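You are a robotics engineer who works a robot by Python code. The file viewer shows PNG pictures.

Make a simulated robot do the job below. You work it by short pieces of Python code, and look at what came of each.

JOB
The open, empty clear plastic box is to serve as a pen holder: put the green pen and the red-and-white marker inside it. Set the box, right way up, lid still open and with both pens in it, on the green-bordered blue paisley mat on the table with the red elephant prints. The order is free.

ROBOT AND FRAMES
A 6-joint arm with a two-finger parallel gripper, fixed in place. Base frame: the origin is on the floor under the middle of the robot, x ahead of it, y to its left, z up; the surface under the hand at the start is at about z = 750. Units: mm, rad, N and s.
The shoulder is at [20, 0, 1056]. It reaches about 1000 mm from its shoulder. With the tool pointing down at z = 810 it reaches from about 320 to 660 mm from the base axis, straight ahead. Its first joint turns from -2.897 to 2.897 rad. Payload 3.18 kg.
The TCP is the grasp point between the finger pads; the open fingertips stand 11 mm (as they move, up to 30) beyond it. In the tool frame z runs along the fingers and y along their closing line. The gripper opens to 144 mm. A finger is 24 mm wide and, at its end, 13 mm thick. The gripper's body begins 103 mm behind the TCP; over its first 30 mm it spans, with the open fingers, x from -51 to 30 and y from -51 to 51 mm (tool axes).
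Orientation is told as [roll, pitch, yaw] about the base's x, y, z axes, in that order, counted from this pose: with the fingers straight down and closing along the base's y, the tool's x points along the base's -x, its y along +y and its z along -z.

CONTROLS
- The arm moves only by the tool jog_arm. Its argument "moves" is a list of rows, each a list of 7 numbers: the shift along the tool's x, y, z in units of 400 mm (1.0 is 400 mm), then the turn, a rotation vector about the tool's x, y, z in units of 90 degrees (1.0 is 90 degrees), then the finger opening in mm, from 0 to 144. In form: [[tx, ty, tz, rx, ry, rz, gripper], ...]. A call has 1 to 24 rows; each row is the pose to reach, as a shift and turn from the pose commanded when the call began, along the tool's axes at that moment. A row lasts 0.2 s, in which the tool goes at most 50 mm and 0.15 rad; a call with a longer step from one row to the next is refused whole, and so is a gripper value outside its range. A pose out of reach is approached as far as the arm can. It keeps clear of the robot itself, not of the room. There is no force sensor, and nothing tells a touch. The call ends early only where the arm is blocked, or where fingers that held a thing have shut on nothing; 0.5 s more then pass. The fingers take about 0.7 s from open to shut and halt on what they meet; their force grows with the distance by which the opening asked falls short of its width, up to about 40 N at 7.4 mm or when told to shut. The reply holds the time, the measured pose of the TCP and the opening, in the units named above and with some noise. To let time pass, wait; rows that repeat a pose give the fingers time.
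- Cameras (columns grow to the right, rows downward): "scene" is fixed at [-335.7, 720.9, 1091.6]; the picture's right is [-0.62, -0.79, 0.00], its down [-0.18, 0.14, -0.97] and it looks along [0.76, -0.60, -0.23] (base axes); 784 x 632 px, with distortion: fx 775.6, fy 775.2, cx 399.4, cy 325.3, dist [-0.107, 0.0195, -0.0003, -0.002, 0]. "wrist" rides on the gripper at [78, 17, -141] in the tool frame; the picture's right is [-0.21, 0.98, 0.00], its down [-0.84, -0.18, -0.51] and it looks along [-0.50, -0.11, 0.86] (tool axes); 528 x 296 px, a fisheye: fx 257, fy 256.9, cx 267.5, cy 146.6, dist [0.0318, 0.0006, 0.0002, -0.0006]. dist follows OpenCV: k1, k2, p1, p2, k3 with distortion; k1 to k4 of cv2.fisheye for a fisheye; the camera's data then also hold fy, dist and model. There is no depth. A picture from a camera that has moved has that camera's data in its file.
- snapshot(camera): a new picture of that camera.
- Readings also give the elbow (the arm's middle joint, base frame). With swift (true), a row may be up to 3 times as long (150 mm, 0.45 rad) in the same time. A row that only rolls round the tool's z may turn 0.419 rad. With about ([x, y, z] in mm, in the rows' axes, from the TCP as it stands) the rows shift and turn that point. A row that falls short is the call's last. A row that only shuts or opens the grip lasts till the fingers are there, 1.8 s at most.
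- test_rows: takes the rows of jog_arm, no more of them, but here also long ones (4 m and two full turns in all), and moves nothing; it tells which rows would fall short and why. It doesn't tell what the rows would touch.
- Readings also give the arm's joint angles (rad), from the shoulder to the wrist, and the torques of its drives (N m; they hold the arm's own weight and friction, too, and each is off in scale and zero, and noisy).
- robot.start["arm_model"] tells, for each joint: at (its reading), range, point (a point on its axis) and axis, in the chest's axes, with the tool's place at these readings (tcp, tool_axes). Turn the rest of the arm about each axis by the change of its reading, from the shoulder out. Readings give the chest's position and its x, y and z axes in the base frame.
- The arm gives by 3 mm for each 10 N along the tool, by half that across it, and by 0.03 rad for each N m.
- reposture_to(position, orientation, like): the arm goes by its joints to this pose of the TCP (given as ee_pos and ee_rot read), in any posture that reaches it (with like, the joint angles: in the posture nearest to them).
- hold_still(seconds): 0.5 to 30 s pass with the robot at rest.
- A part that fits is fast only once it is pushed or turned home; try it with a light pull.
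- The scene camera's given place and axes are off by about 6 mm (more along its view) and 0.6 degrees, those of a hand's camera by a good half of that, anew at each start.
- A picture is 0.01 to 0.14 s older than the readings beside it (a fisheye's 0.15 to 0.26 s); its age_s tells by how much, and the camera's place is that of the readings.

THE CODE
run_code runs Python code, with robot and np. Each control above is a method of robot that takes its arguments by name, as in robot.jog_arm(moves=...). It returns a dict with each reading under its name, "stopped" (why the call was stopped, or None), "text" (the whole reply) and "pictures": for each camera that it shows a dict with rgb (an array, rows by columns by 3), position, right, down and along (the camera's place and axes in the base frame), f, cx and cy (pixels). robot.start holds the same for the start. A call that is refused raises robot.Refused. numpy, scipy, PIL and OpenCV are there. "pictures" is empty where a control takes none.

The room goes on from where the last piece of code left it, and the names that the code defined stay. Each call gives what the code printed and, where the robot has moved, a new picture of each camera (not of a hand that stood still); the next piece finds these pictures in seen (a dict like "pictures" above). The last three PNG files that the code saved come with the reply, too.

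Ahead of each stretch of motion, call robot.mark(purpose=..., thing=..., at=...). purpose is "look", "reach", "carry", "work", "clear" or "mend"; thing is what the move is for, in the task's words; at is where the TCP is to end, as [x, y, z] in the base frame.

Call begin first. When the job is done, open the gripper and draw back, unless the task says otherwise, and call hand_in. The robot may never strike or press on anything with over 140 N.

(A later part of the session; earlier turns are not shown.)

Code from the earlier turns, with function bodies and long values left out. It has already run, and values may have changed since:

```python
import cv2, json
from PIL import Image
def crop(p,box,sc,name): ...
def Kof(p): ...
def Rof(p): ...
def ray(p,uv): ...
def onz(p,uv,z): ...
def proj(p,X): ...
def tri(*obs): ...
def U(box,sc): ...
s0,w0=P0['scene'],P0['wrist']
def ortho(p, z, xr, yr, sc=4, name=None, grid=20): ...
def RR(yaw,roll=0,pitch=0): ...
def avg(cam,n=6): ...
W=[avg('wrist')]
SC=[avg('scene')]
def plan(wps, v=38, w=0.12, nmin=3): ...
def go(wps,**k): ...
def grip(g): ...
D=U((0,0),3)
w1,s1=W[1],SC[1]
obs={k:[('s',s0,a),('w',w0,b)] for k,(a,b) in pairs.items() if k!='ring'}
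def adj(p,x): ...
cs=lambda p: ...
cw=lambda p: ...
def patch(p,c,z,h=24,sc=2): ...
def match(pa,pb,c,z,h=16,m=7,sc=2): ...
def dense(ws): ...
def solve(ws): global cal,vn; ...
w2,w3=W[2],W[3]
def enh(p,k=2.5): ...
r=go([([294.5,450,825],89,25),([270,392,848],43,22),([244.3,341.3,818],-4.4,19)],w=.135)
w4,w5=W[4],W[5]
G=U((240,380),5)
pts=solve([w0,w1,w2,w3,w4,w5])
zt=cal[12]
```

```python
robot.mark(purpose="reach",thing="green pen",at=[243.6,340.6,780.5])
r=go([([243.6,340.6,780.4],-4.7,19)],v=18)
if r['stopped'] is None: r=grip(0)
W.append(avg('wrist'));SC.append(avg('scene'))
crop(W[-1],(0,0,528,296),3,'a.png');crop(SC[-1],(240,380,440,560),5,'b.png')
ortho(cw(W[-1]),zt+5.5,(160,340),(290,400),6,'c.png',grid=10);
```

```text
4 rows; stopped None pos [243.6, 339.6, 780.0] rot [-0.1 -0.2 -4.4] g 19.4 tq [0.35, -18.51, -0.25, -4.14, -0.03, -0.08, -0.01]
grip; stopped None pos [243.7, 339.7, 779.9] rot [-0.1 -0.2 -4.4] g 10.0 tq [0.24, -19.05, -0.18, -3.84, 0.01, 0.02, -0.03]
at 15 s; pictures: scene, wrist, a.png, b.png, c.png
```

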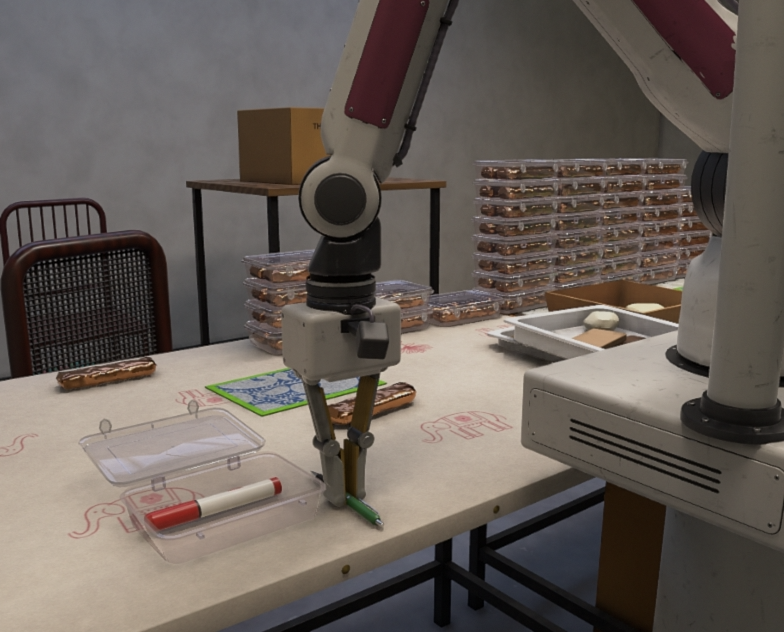

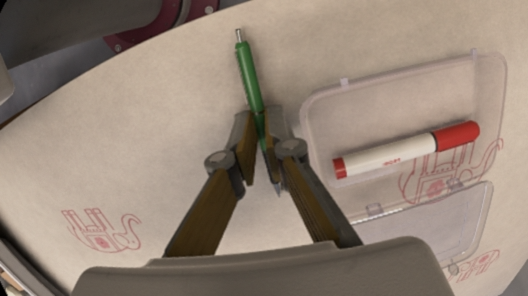

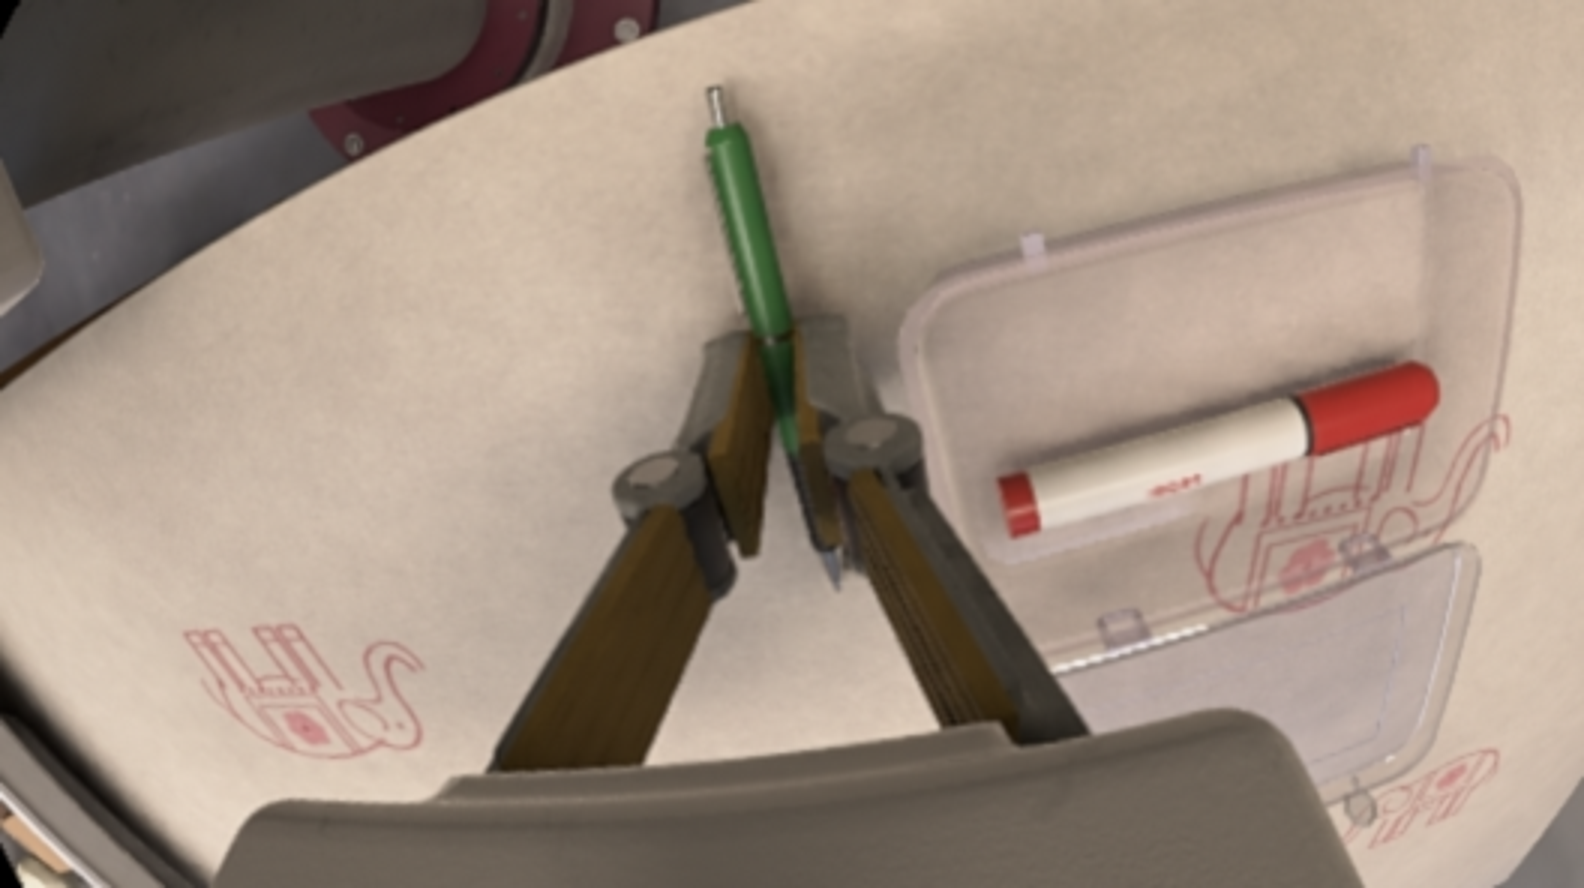

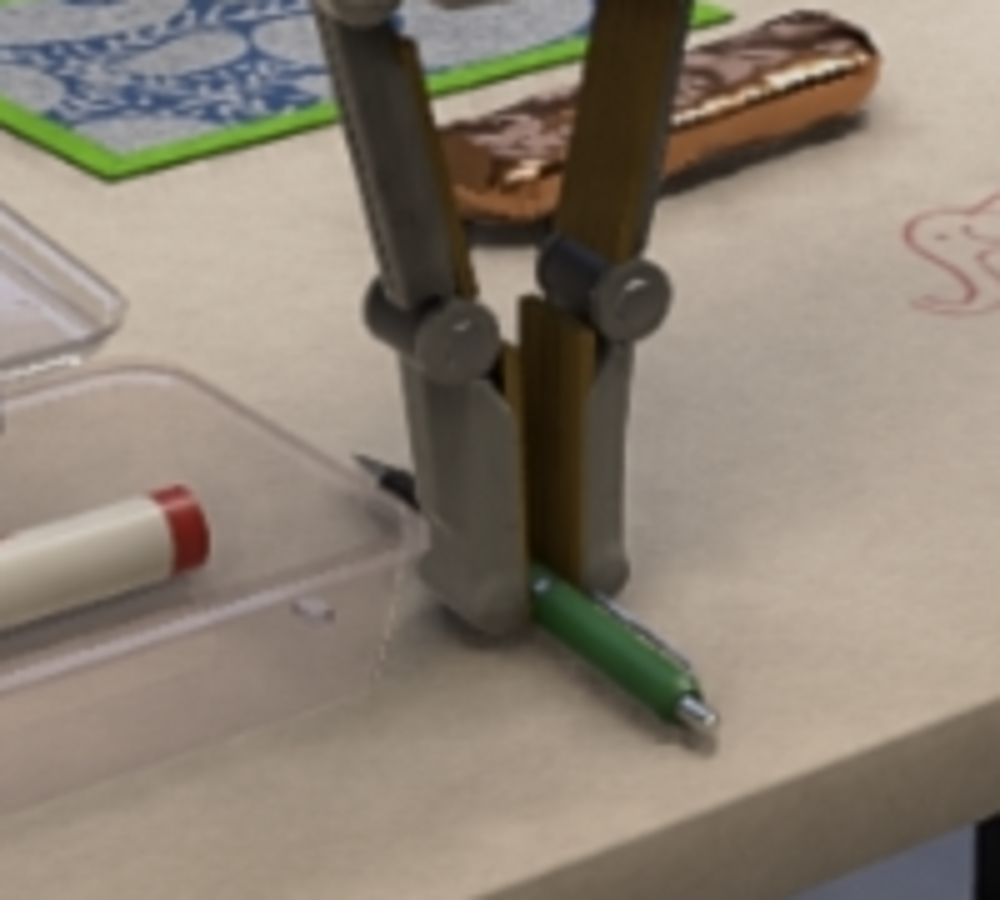

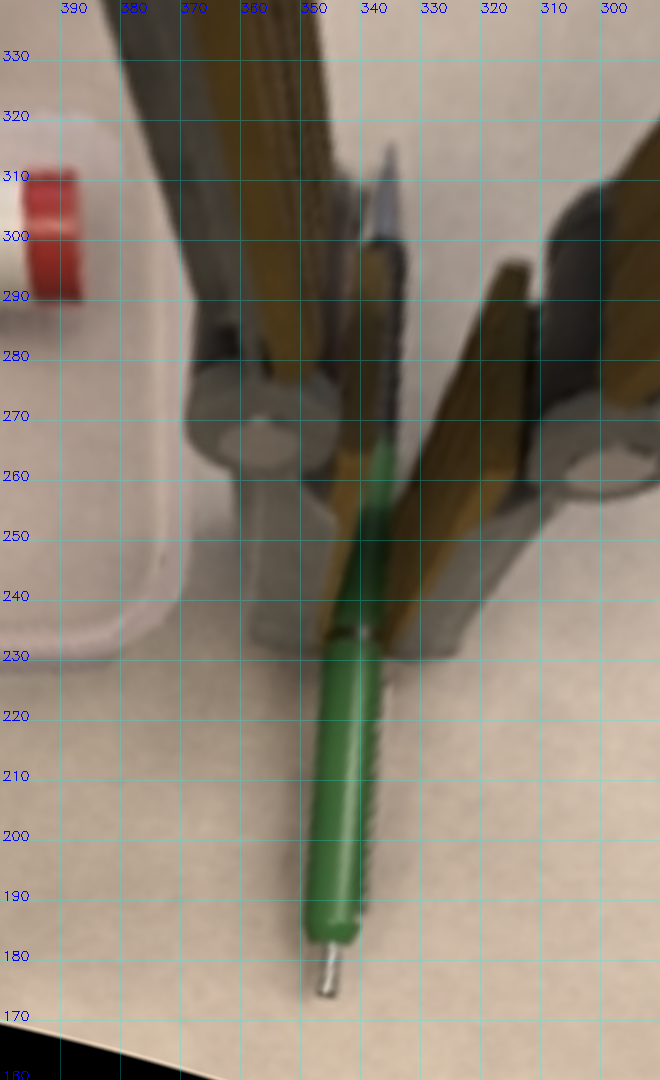

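```python
robot.mark(purpose="carry",thing="green pen",at=[261,451.3,782])
r=go([([244,341,826],-1,0),([252,398,842],47,0),([261,451.3,820],90.7,0)],w=.135)
W.append(avg('wrist'));SC.append(avg('scene'))
crop(W[-1],(0,0,528,296),3,'a.png')
ortho(enh(cw(W[-1])),779.5,(190,370),(340,560),5,'b.png')
ortho(cw(W[-1]),zt+5.5+40,(190,370),(340,560),5,'c.png');
```

```text
16 rows; stopped None pos [260.6, 451.5, 820.5] rot [ 0.  -0.1 90.7] g 10.0 tq [-0.29, -22.22, -0.55, -5.67, -0.08, -0.06, -0.02]
at 19 s; pictures: scene, wrist, a.png, b.png, c.png
```

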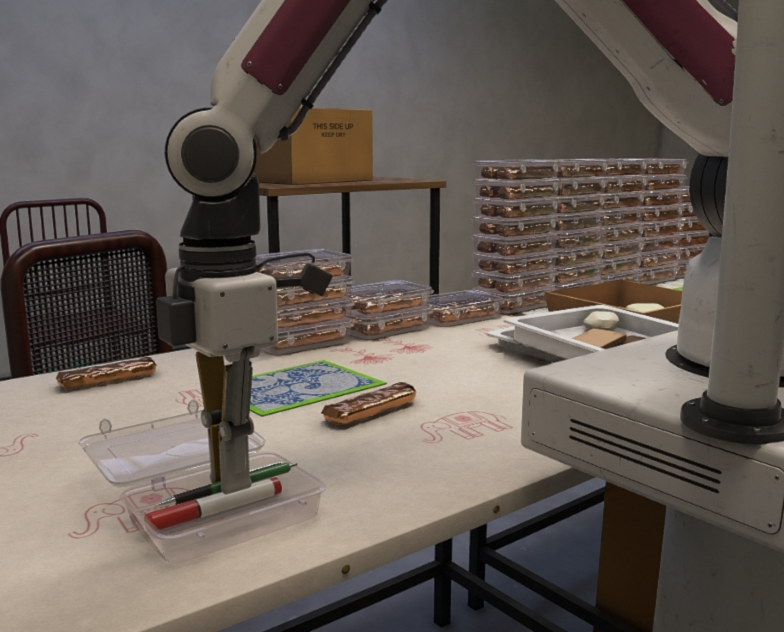

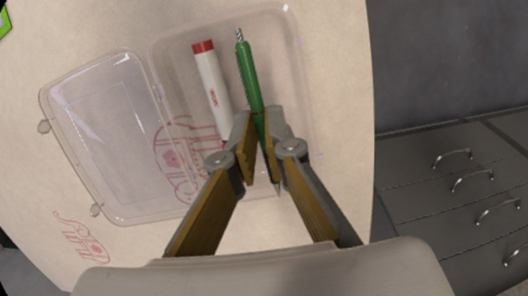

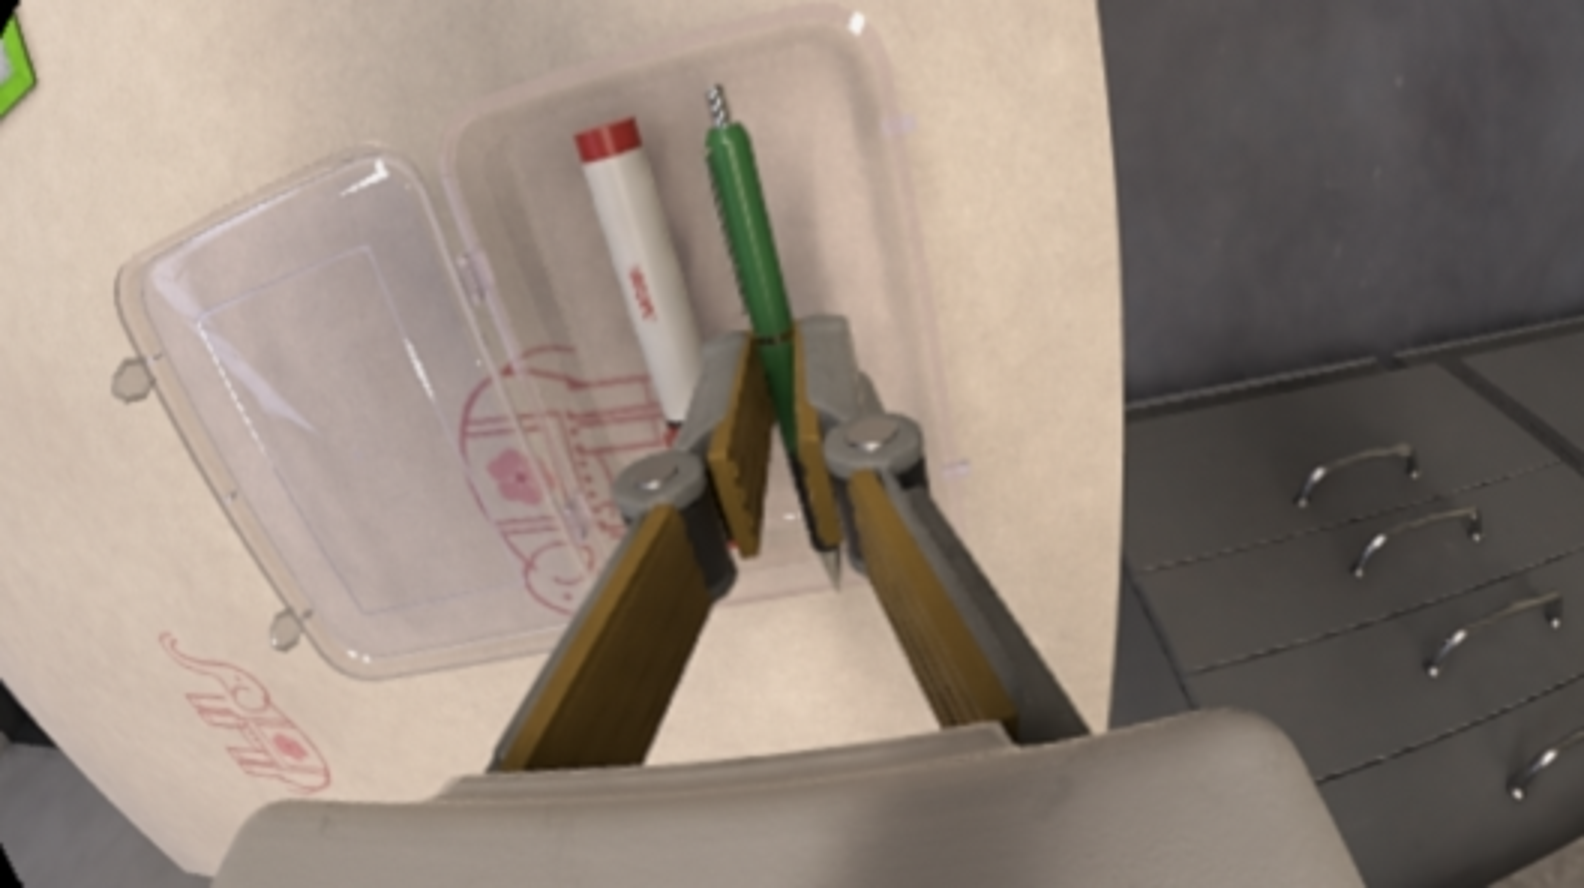

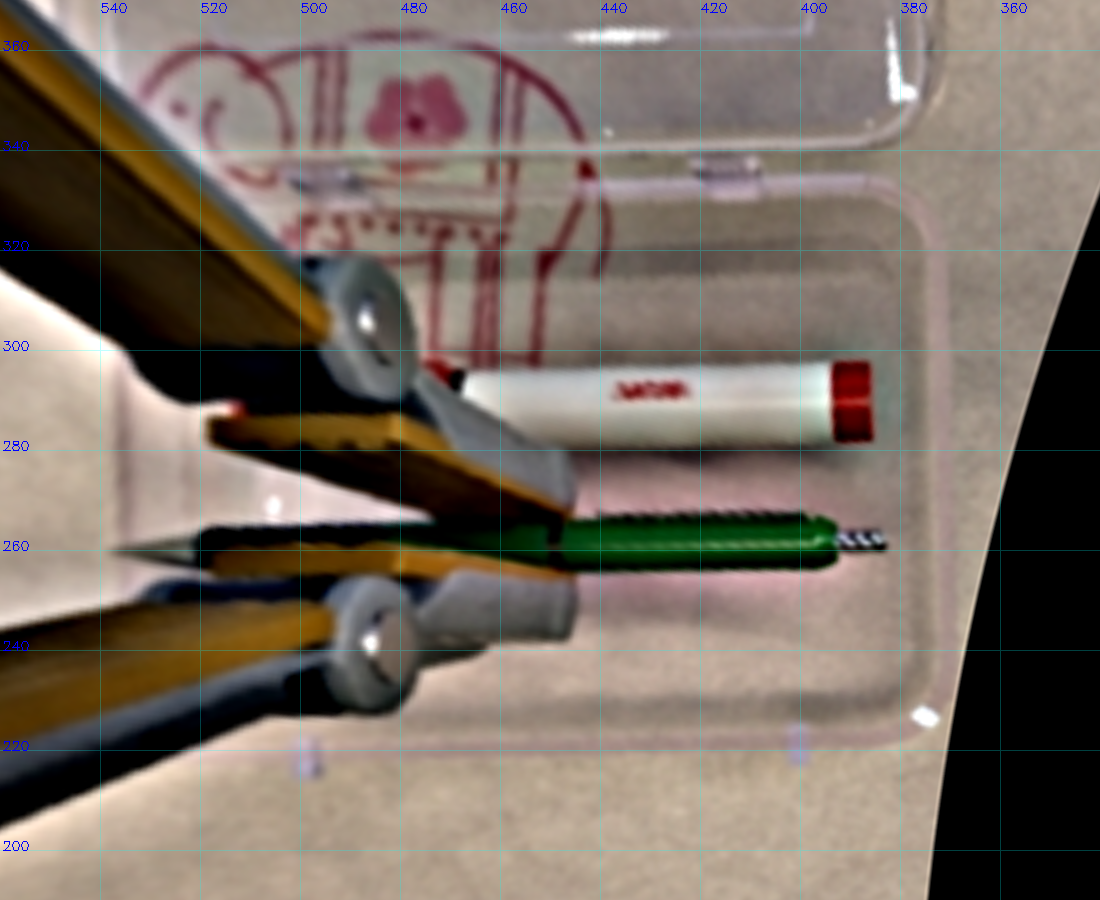

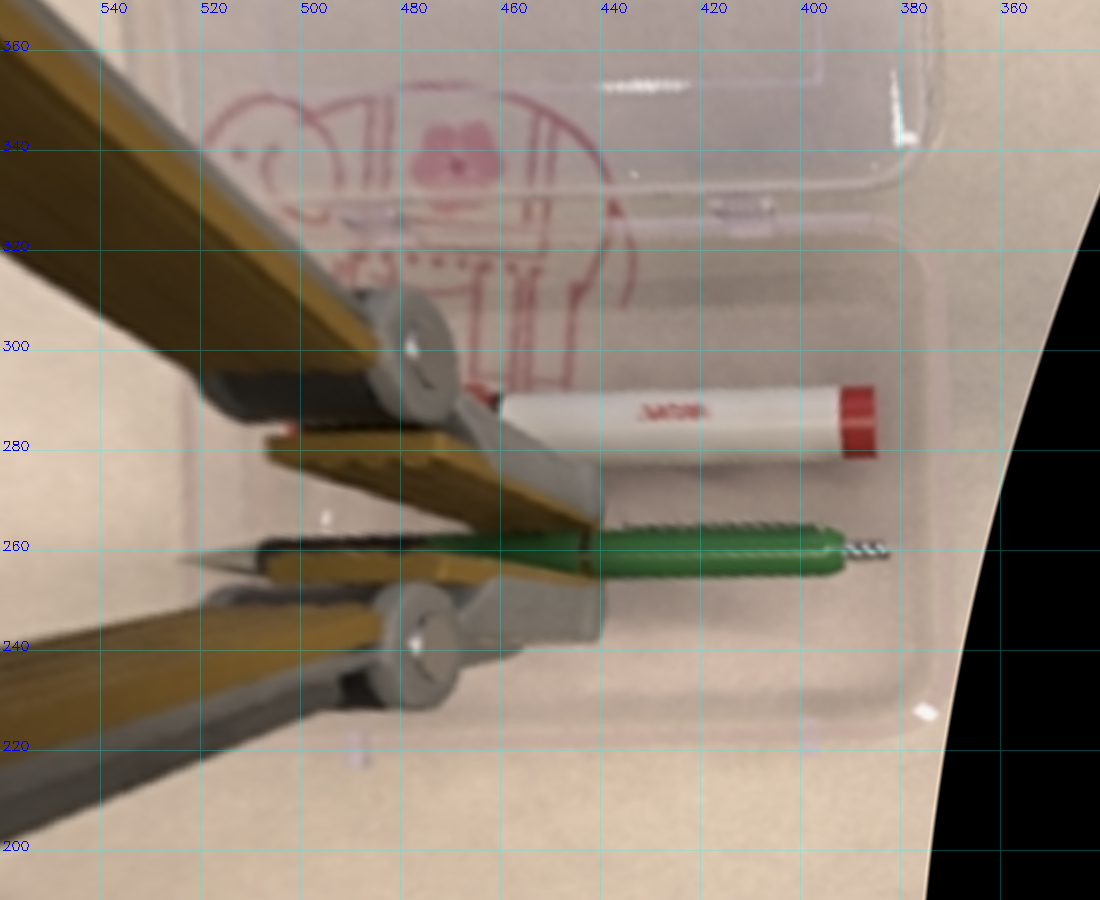

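```python
robot.mark(purpose="carry",thing="green pen",at=[262,451,782])
r=go([([262,451.0,782.2],90.7,0)],v=16)
if r['stopped'] is None and r['ee_pos'][2]<785:
    robot.mark(purpose="clear",thing="green pen",at=[262,451,782])
    r=grip(17)
W.append(avg('wrist'));SC.append(avg('scene'))
crop(W[-1],(0,0,528,296),3,'a.png');crop(SC[-1],(60,380,400,580),4,'b.png')
crop(enh(SC[0]),(105,470,225,575),10,'c.png')
```

```text
4 rows; stopped None pos [263.0, 450.2, 782.7] rot [-0.1 -0.1 90.7] g 10.0 tq [-0.09, -22.09, -0.26, -5.1, 0.08, -0.16, -0.1]
grip; stopped None pos [262.6, 451.0, 781.7] rot [ 0.  -0.2 90.7] g 16.9 tq [0.06, -22.64, -0.38, -5.37, -0.12, 0.08, 0.06]
at 21 s; pictures: scene, wrist, a.png, b.png, c.png
```

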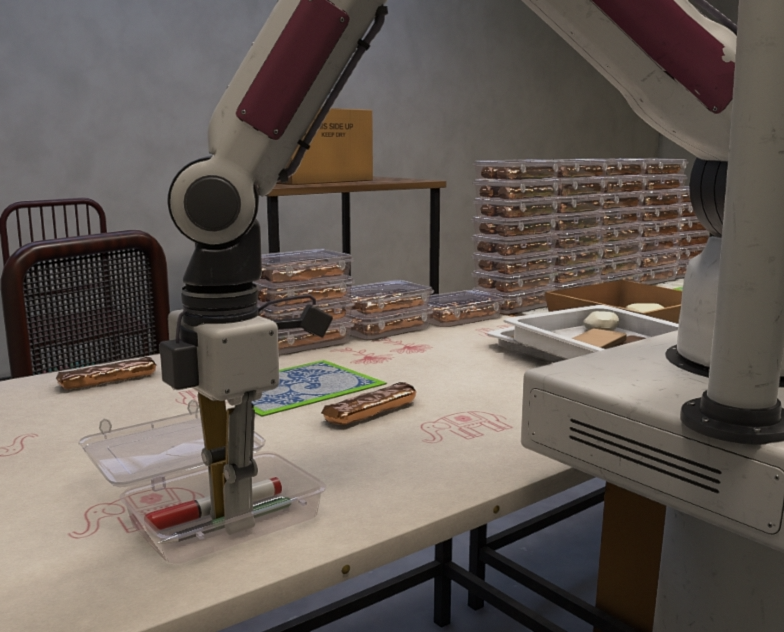

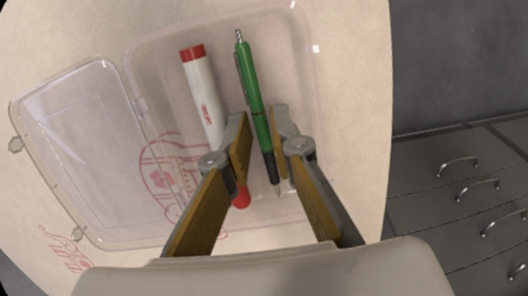

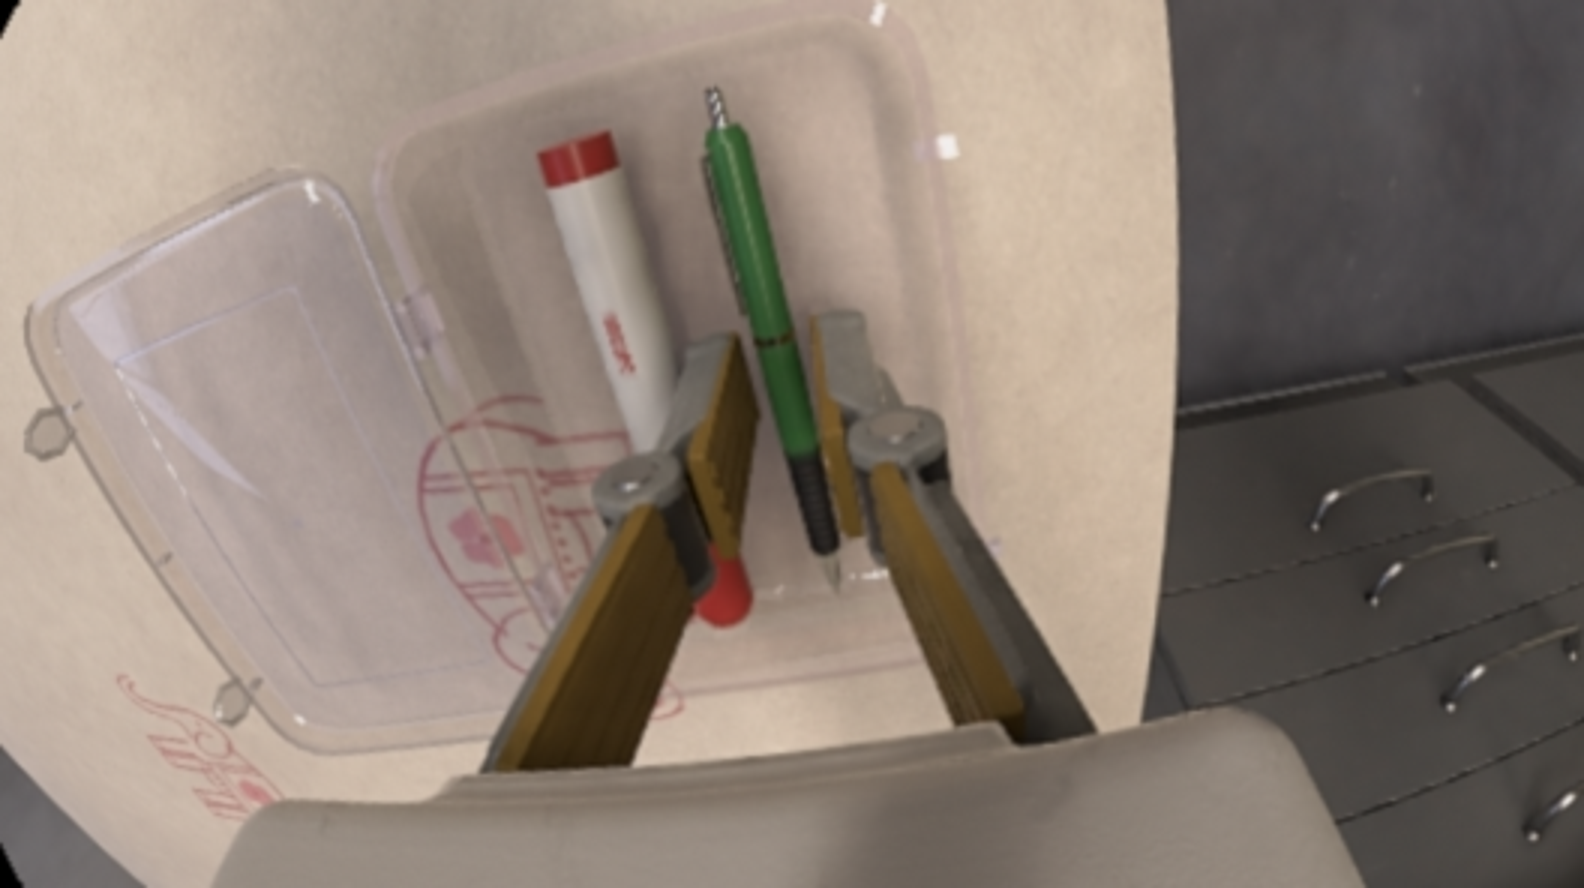

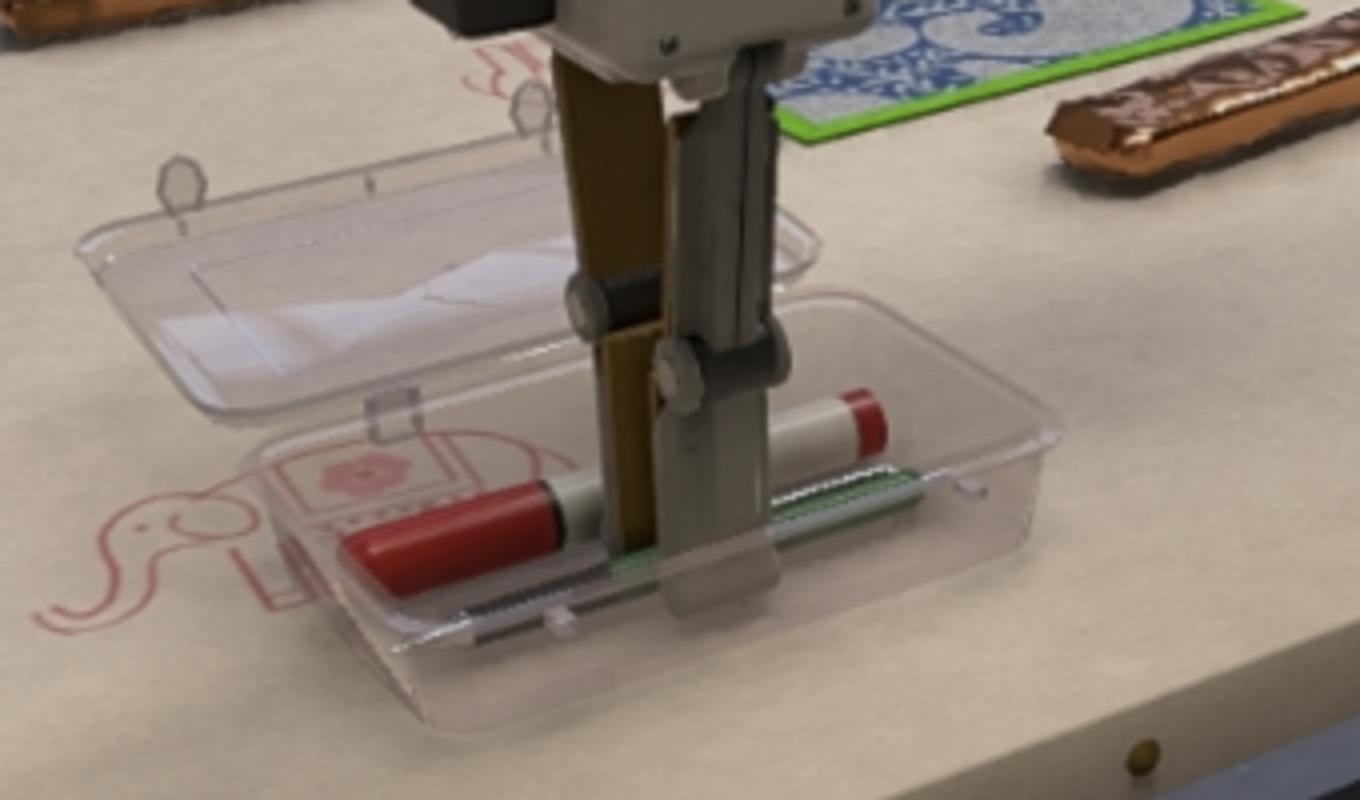

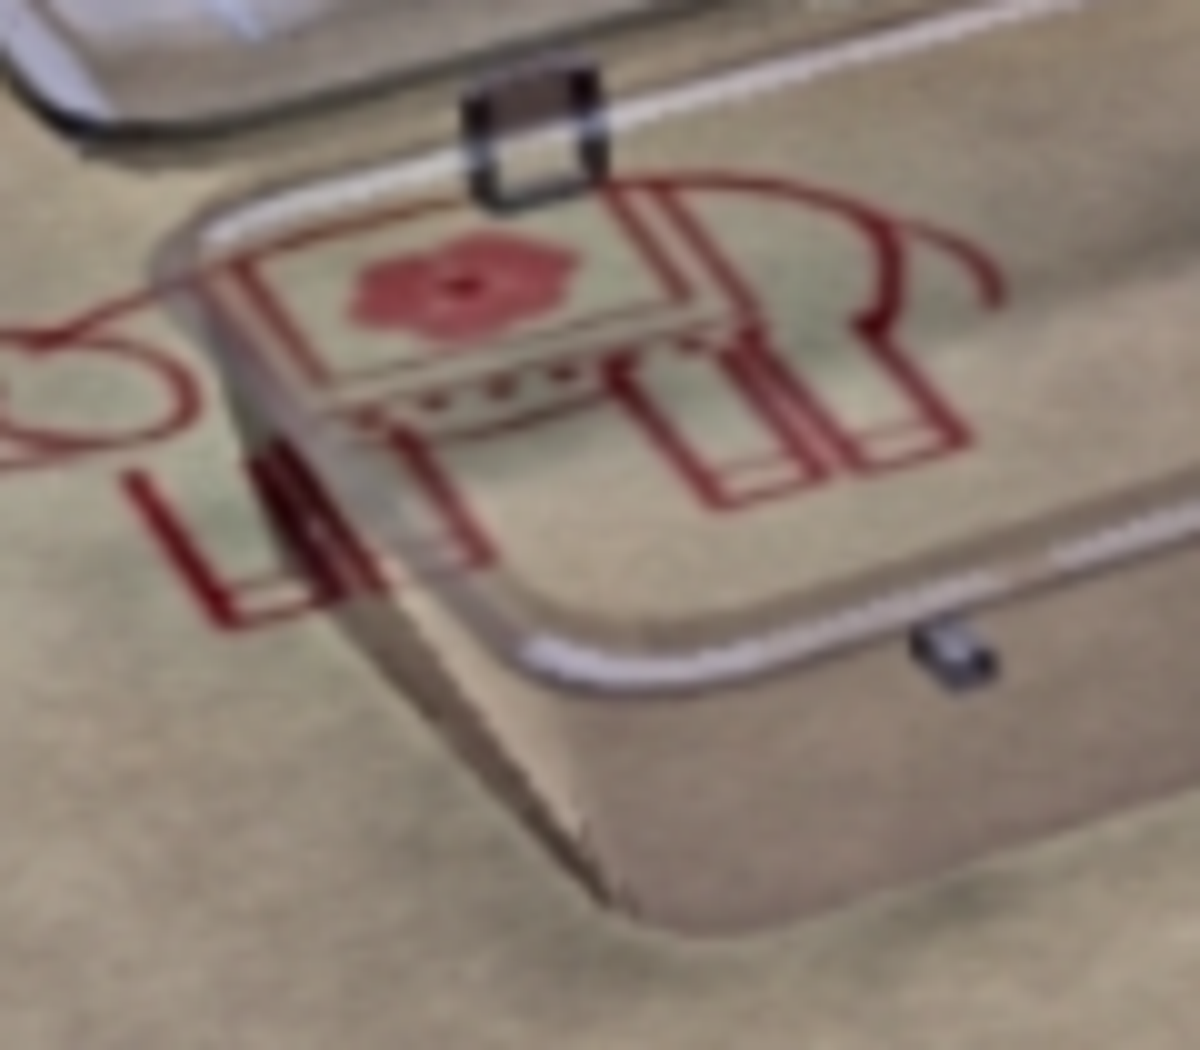

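```python
sc=cs(SC[0])
def rrect(hx,hy,r,n=6):
    o=[]
    for i,(sx,sy) in enumerate([(1,1),(-1,1),(-1,-1),(1,-1)]):
        for a in np.linspace(0,np.pi/2,n)+i*np.pi/2:o.append([sx*(hx-r)+r*np.cos(a),sy*(hy-r)+r*np.sin(a)])
    o=np.array(o+[o[0]]);return np.concatenate([np.linspace(a,b,max(2,int(np.linalg.norm(a-b)/3)),endpoint=False) for a,b in zip(o,o[1:])])
def R2(a):a=np.radians(a);return np.array([[np.cos(a),-np.sin(a)],[np.sin(a),np.cos(a)]])
def overlay(p,box,s,curves,name):
    im=np.array(Image.fromarray(p['rgb']).crop(box).resize(((box[2]-box[0])*s,(box[3]-box[1])*s),Image.BICUBIC))
    for X,col in curves:
        uv=(proj(p,X)+.5-box[:2])*s-.5;cv2.polylines(im,[uv.round().astype(np.int32)],True,col,1,cv2.LINE_AA)
    Image.fromarray(im).save(name)
Z=lambda P,z:np.c_[P,np.full(len(P),z)]
rim=rrect(57.5,83,15);bot=rrect(47,73,10)
stack=np.array([786,64])
overlay(sc,(220,235,400,375),7,[(Z(bot+stack,zt),(0,255,0)),(Z(rim+stack,zt+31),(0,255,255)),(Z(rim+stack,zt+160),(255,255,0))],'a.png')
ortho(sc,zt,(480,900),(-100,480),2,'b.png')
mc=np.array([588.1,191.9]);my=3.15
lid=rrect(58,84,15)+[120,0]
for yaw in(3.15,10,14,18,22):
    for off in([0,0],[-4,6],[-6,10],[-12,14]):
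        c=mc+R2(my)@off;Q=(rim@R2(yaw).T+c-mc)@R2(my);Qb=(bot@R2(yaw).T+c-mc)@R2(my)
        L=lid@R2(yaw).T+c
        print(yaw,off,'rim margin',([78.4,104.4]-abs(Q).max(0)),'floor margin',([78.4,104.4]-abs(Qb).max(0)),'stack gap',np.linalg.norm(L[:,None]-(rim+stack)[None],axis=2).min().round(1))
```

```text
3.15 [0, 0] rim margin [20.9 21.4] floor margin [31.4 31.4] stack gap 1.3
3.15 [-4, 6] rim margin [16.9 15.4] floor margin [27.4 25.4] stack gap 0.5
3.15 [-6, 10] rim margin [14.9 11.4] floor margin [25.4 21.4] stack gap 1.2
3.15 [-12, 14] rim margin [8.9 7.4] floor margin [19.4 17.4] stack gap 1.2
10 [0, 0] rim margin [13.2 16.9] floor margin [24.2 27.5] stack gap 1.3
10 [-4, 6] rim margin [ 9.2 10.9] floor margin [20.2 21.5] stack gap 0.9
10 [-6, 10] rim margin [7.2 6.9] floor margin [18.2 17.5] stack gap 0.7
10 [-12, 14] rim margin [1.2 2.9] floor margin [12.2 13.5] stack gap 2.5
14 [0, 0] rim margin [ 9.  14.7] floor margin [20.3 25.6] stack gap 0.6
14 [-4, 6] rim margin [5.  8.7] floor margin [16.3 19.6] stack gap 3.4
14 [-6, 10] rim margin [3.  4.7] floor margin [14.3 15.6] stack gap 7.7
14 [-12, 14] rim margin [-3.   0.7] floor margin [ 8.3 11.6] stack gap 12.8
18 [0, 0] rim margin [ 4.9 12.8] floor margin [16.5 24. ] stack gap 6.0
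18 [-4, 6] rim margin [0.9 6.8] floor margin [12.5 18. ] stack gap 12.8
18 [-6, 10] rim margin [-1.1  2.8] floor margin [10.5 14. ] stack gap 17.2
18 [-12, 14] rim margin [-7.1 -1.2] floor margin [ 4.5 10. ] stack gap 22.6
22 [0, 0] rim margin [ 1.2 11.3] floor margin [13.  22.8] stack gap 14.8
22 [-4, 6] rim margin [-2.8  5.3] floor margin [ 9.  16.8] stack gap 21.8
22 [-6, 10] rim margin [-4.8  1.3] floor margin [ 7.  12.8] stack gap 26.2
22 [-12, 14] rim margin [-10.8  -2.7] floor margin [1.  8.8] stack gap 31.9
at 21 s; pictures: a.png, b.png
```

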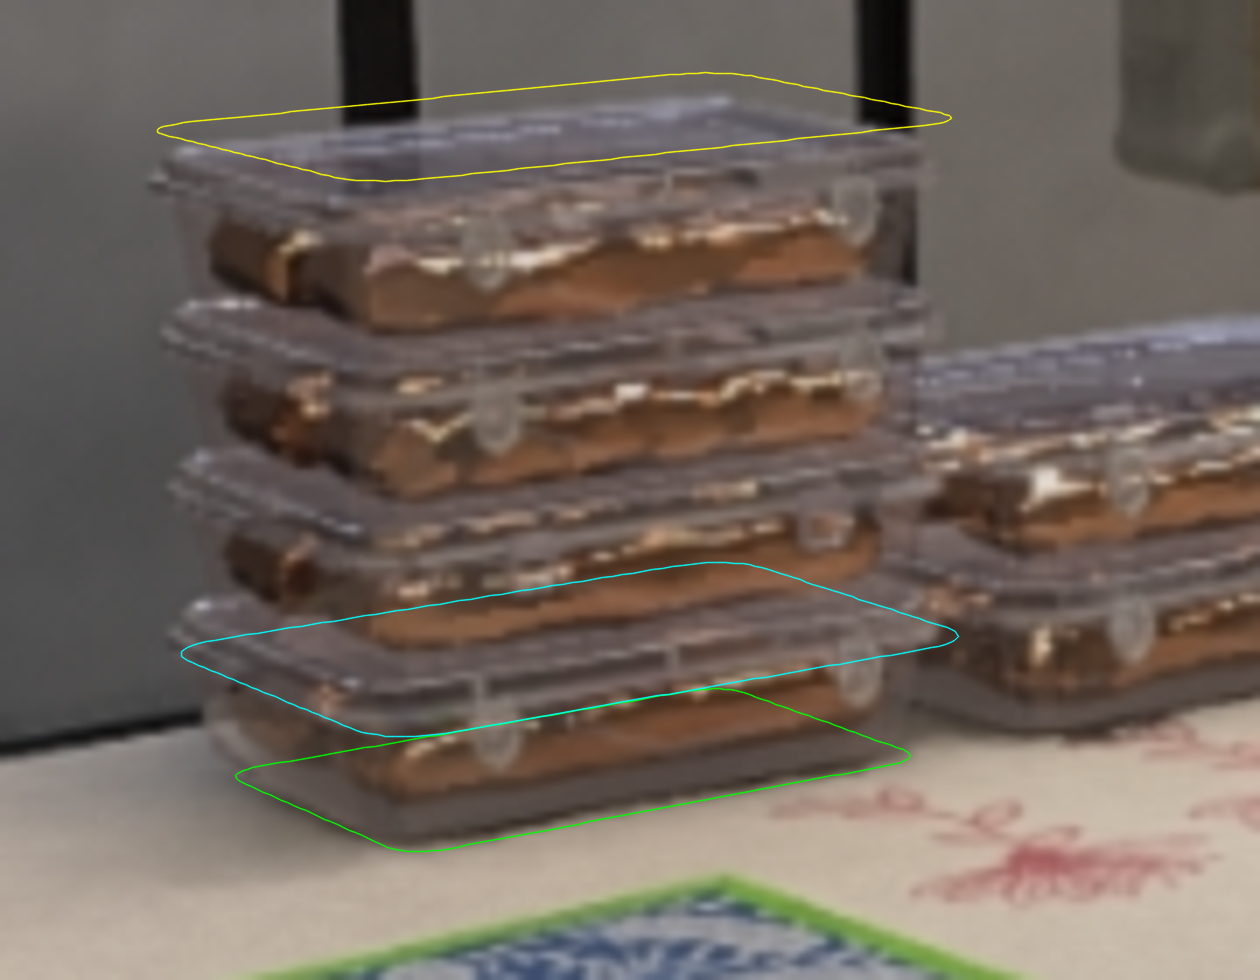

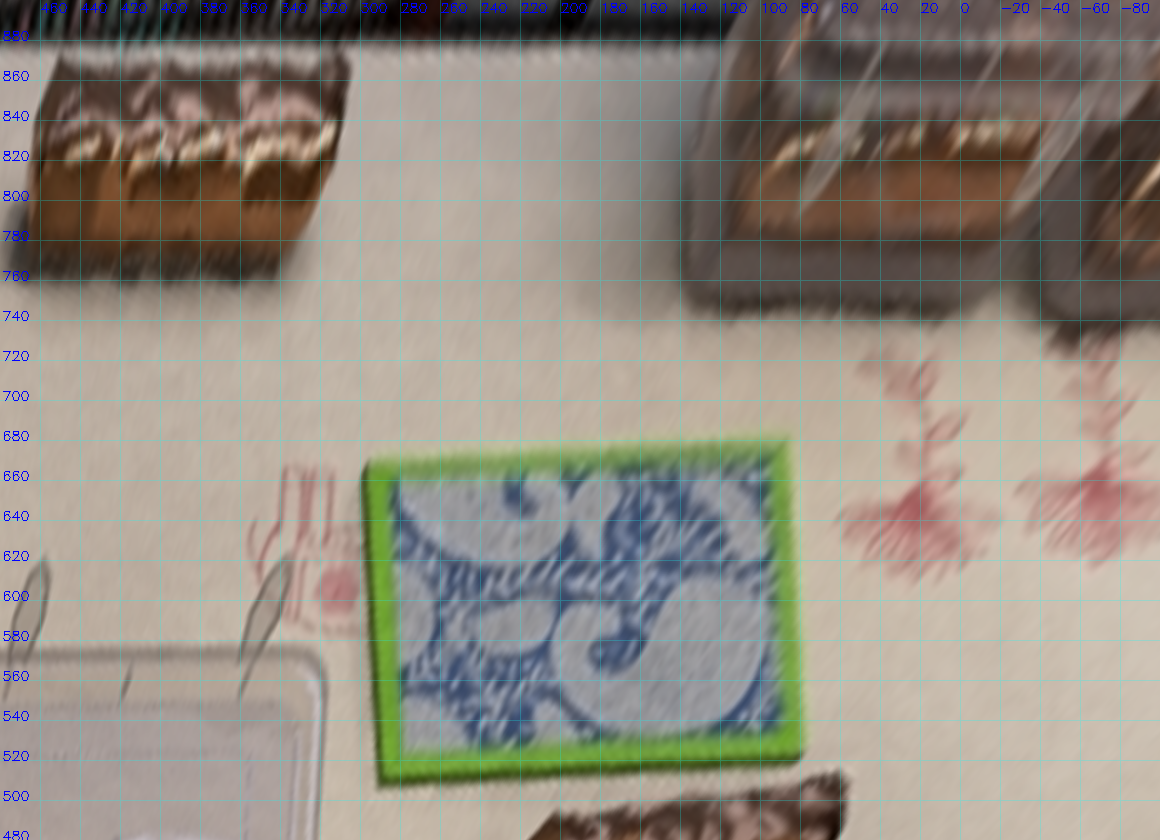

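```python
robot.mark(purpose="reach",thing="clear plastic box",at=[222.2,452.7,787])
r=go([([261,451.2,816],(90.7,-1),17),([240,452,830],(90.7,-5),20),([217.5,452.7,817],(90.7,-9),20),([222.1,452.7,787],(90.7,-9),20)],v=16)
W.append(avg('wrist'));SC.append(avg('scene'))
crop(W[-1],(0,0,528,296),3,'a.png');crop(SC[-1],(60,380,400,580),4,'b.png')
ortho(enh(cw(W[-1])),779.5,(170,350),(340,560),5,'c.png');
```

```text
9 rows; stopped None pos [221.7, 453.0, 786.7] rot [-8.9  0.1 90.6] g 20.3 tq [0.66, -21.5, -0.18, -4.72, -0.22, -0.07, 0.06]
at 23 s; pictures: scene, wrist, a.png, b.png, c.png
```

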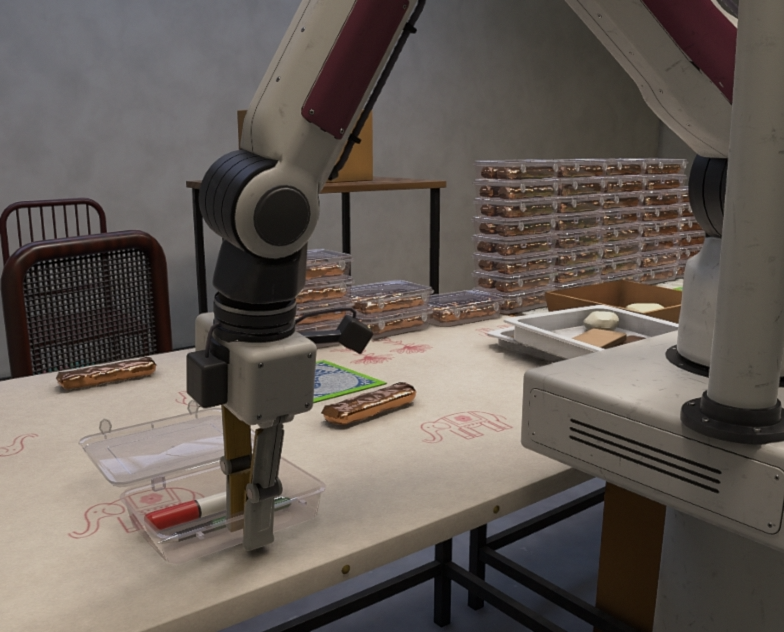

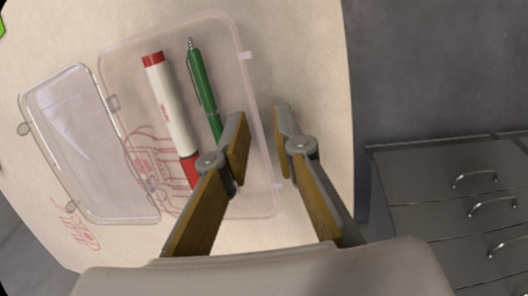

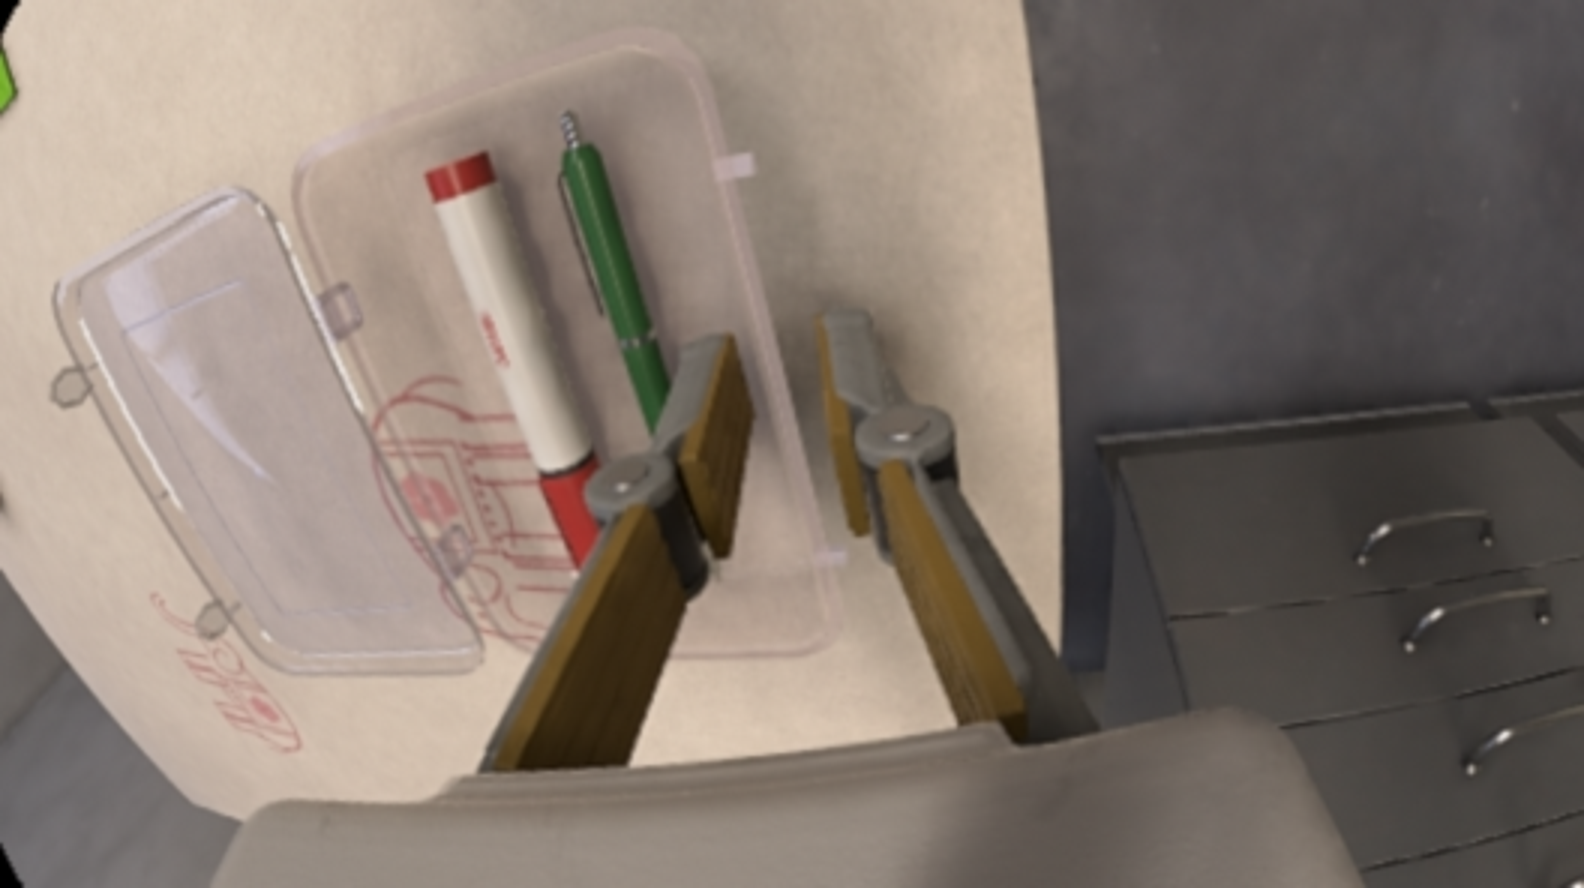

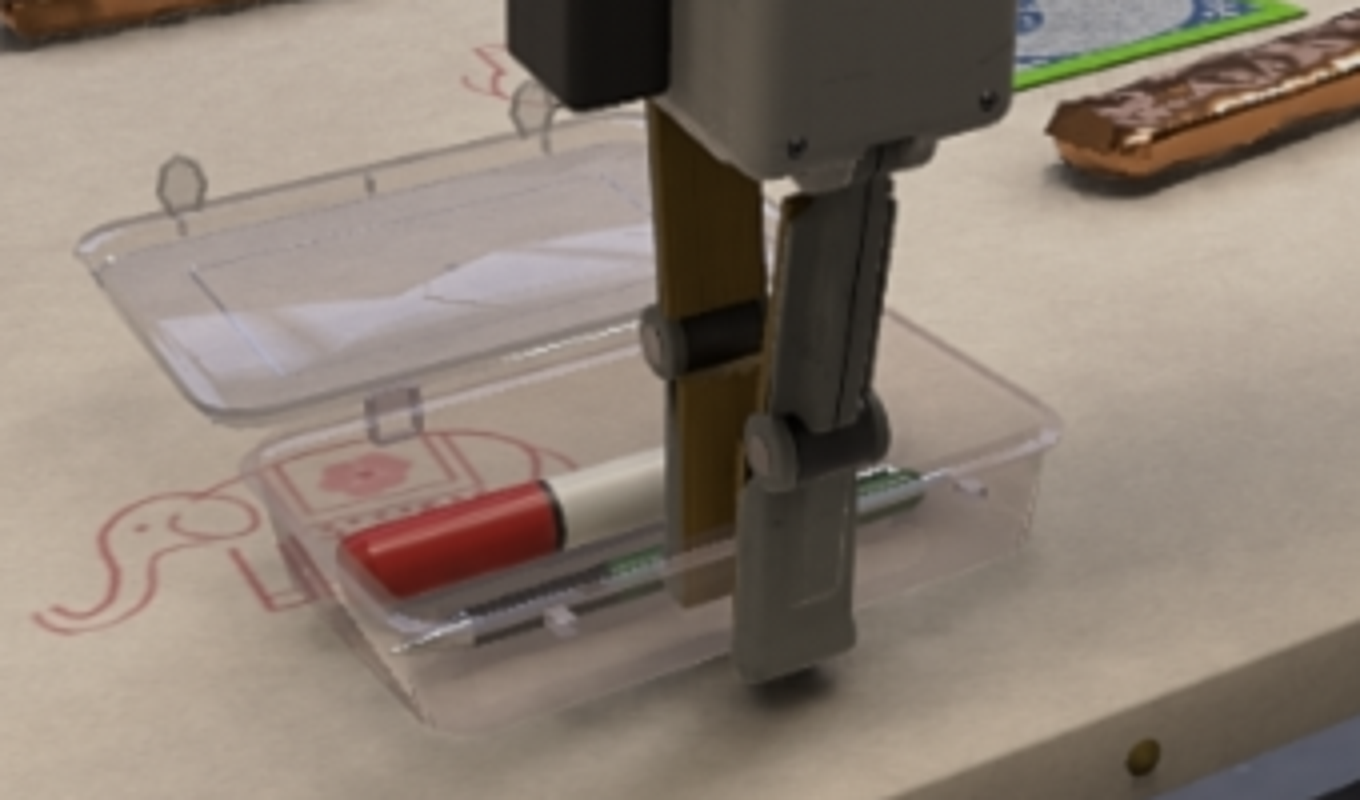

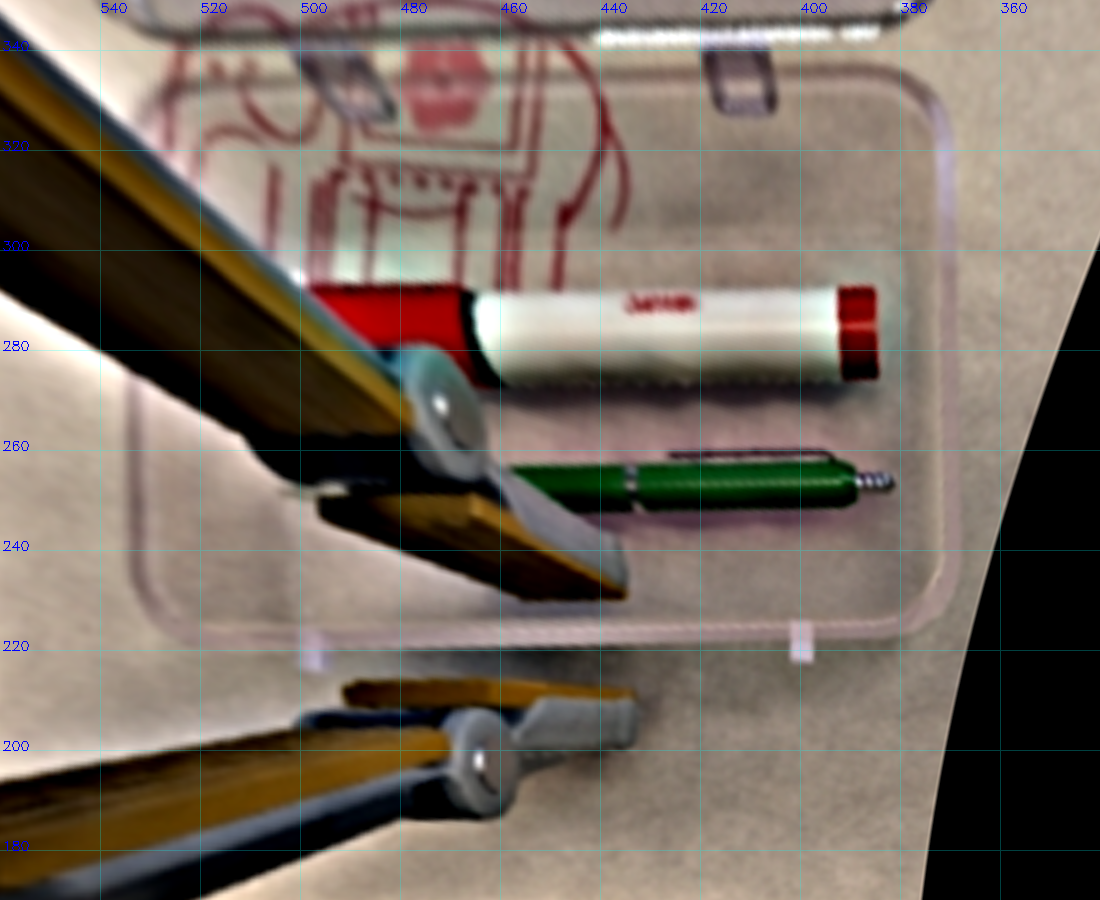

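```python
r=grip(0)
W.append(avg('wrist'));SC.append(avg('scene'))
crop(W[-1],(0,0,528,296),3,'a.png');crop(SC[-1],(60,380,400,580),4,'b.png')
print(len(W))
```

```text
grip; stopped None pos [221.6, 452.9, 786.3] rot [-8.9  0.1 90.6] g 2.7 tq [0.61, -22.07, -0.37, -5.74, -0.11, -0.02, -0.06]
11
at 24 s; pictures: scene, wrist, a.png, b.png
```

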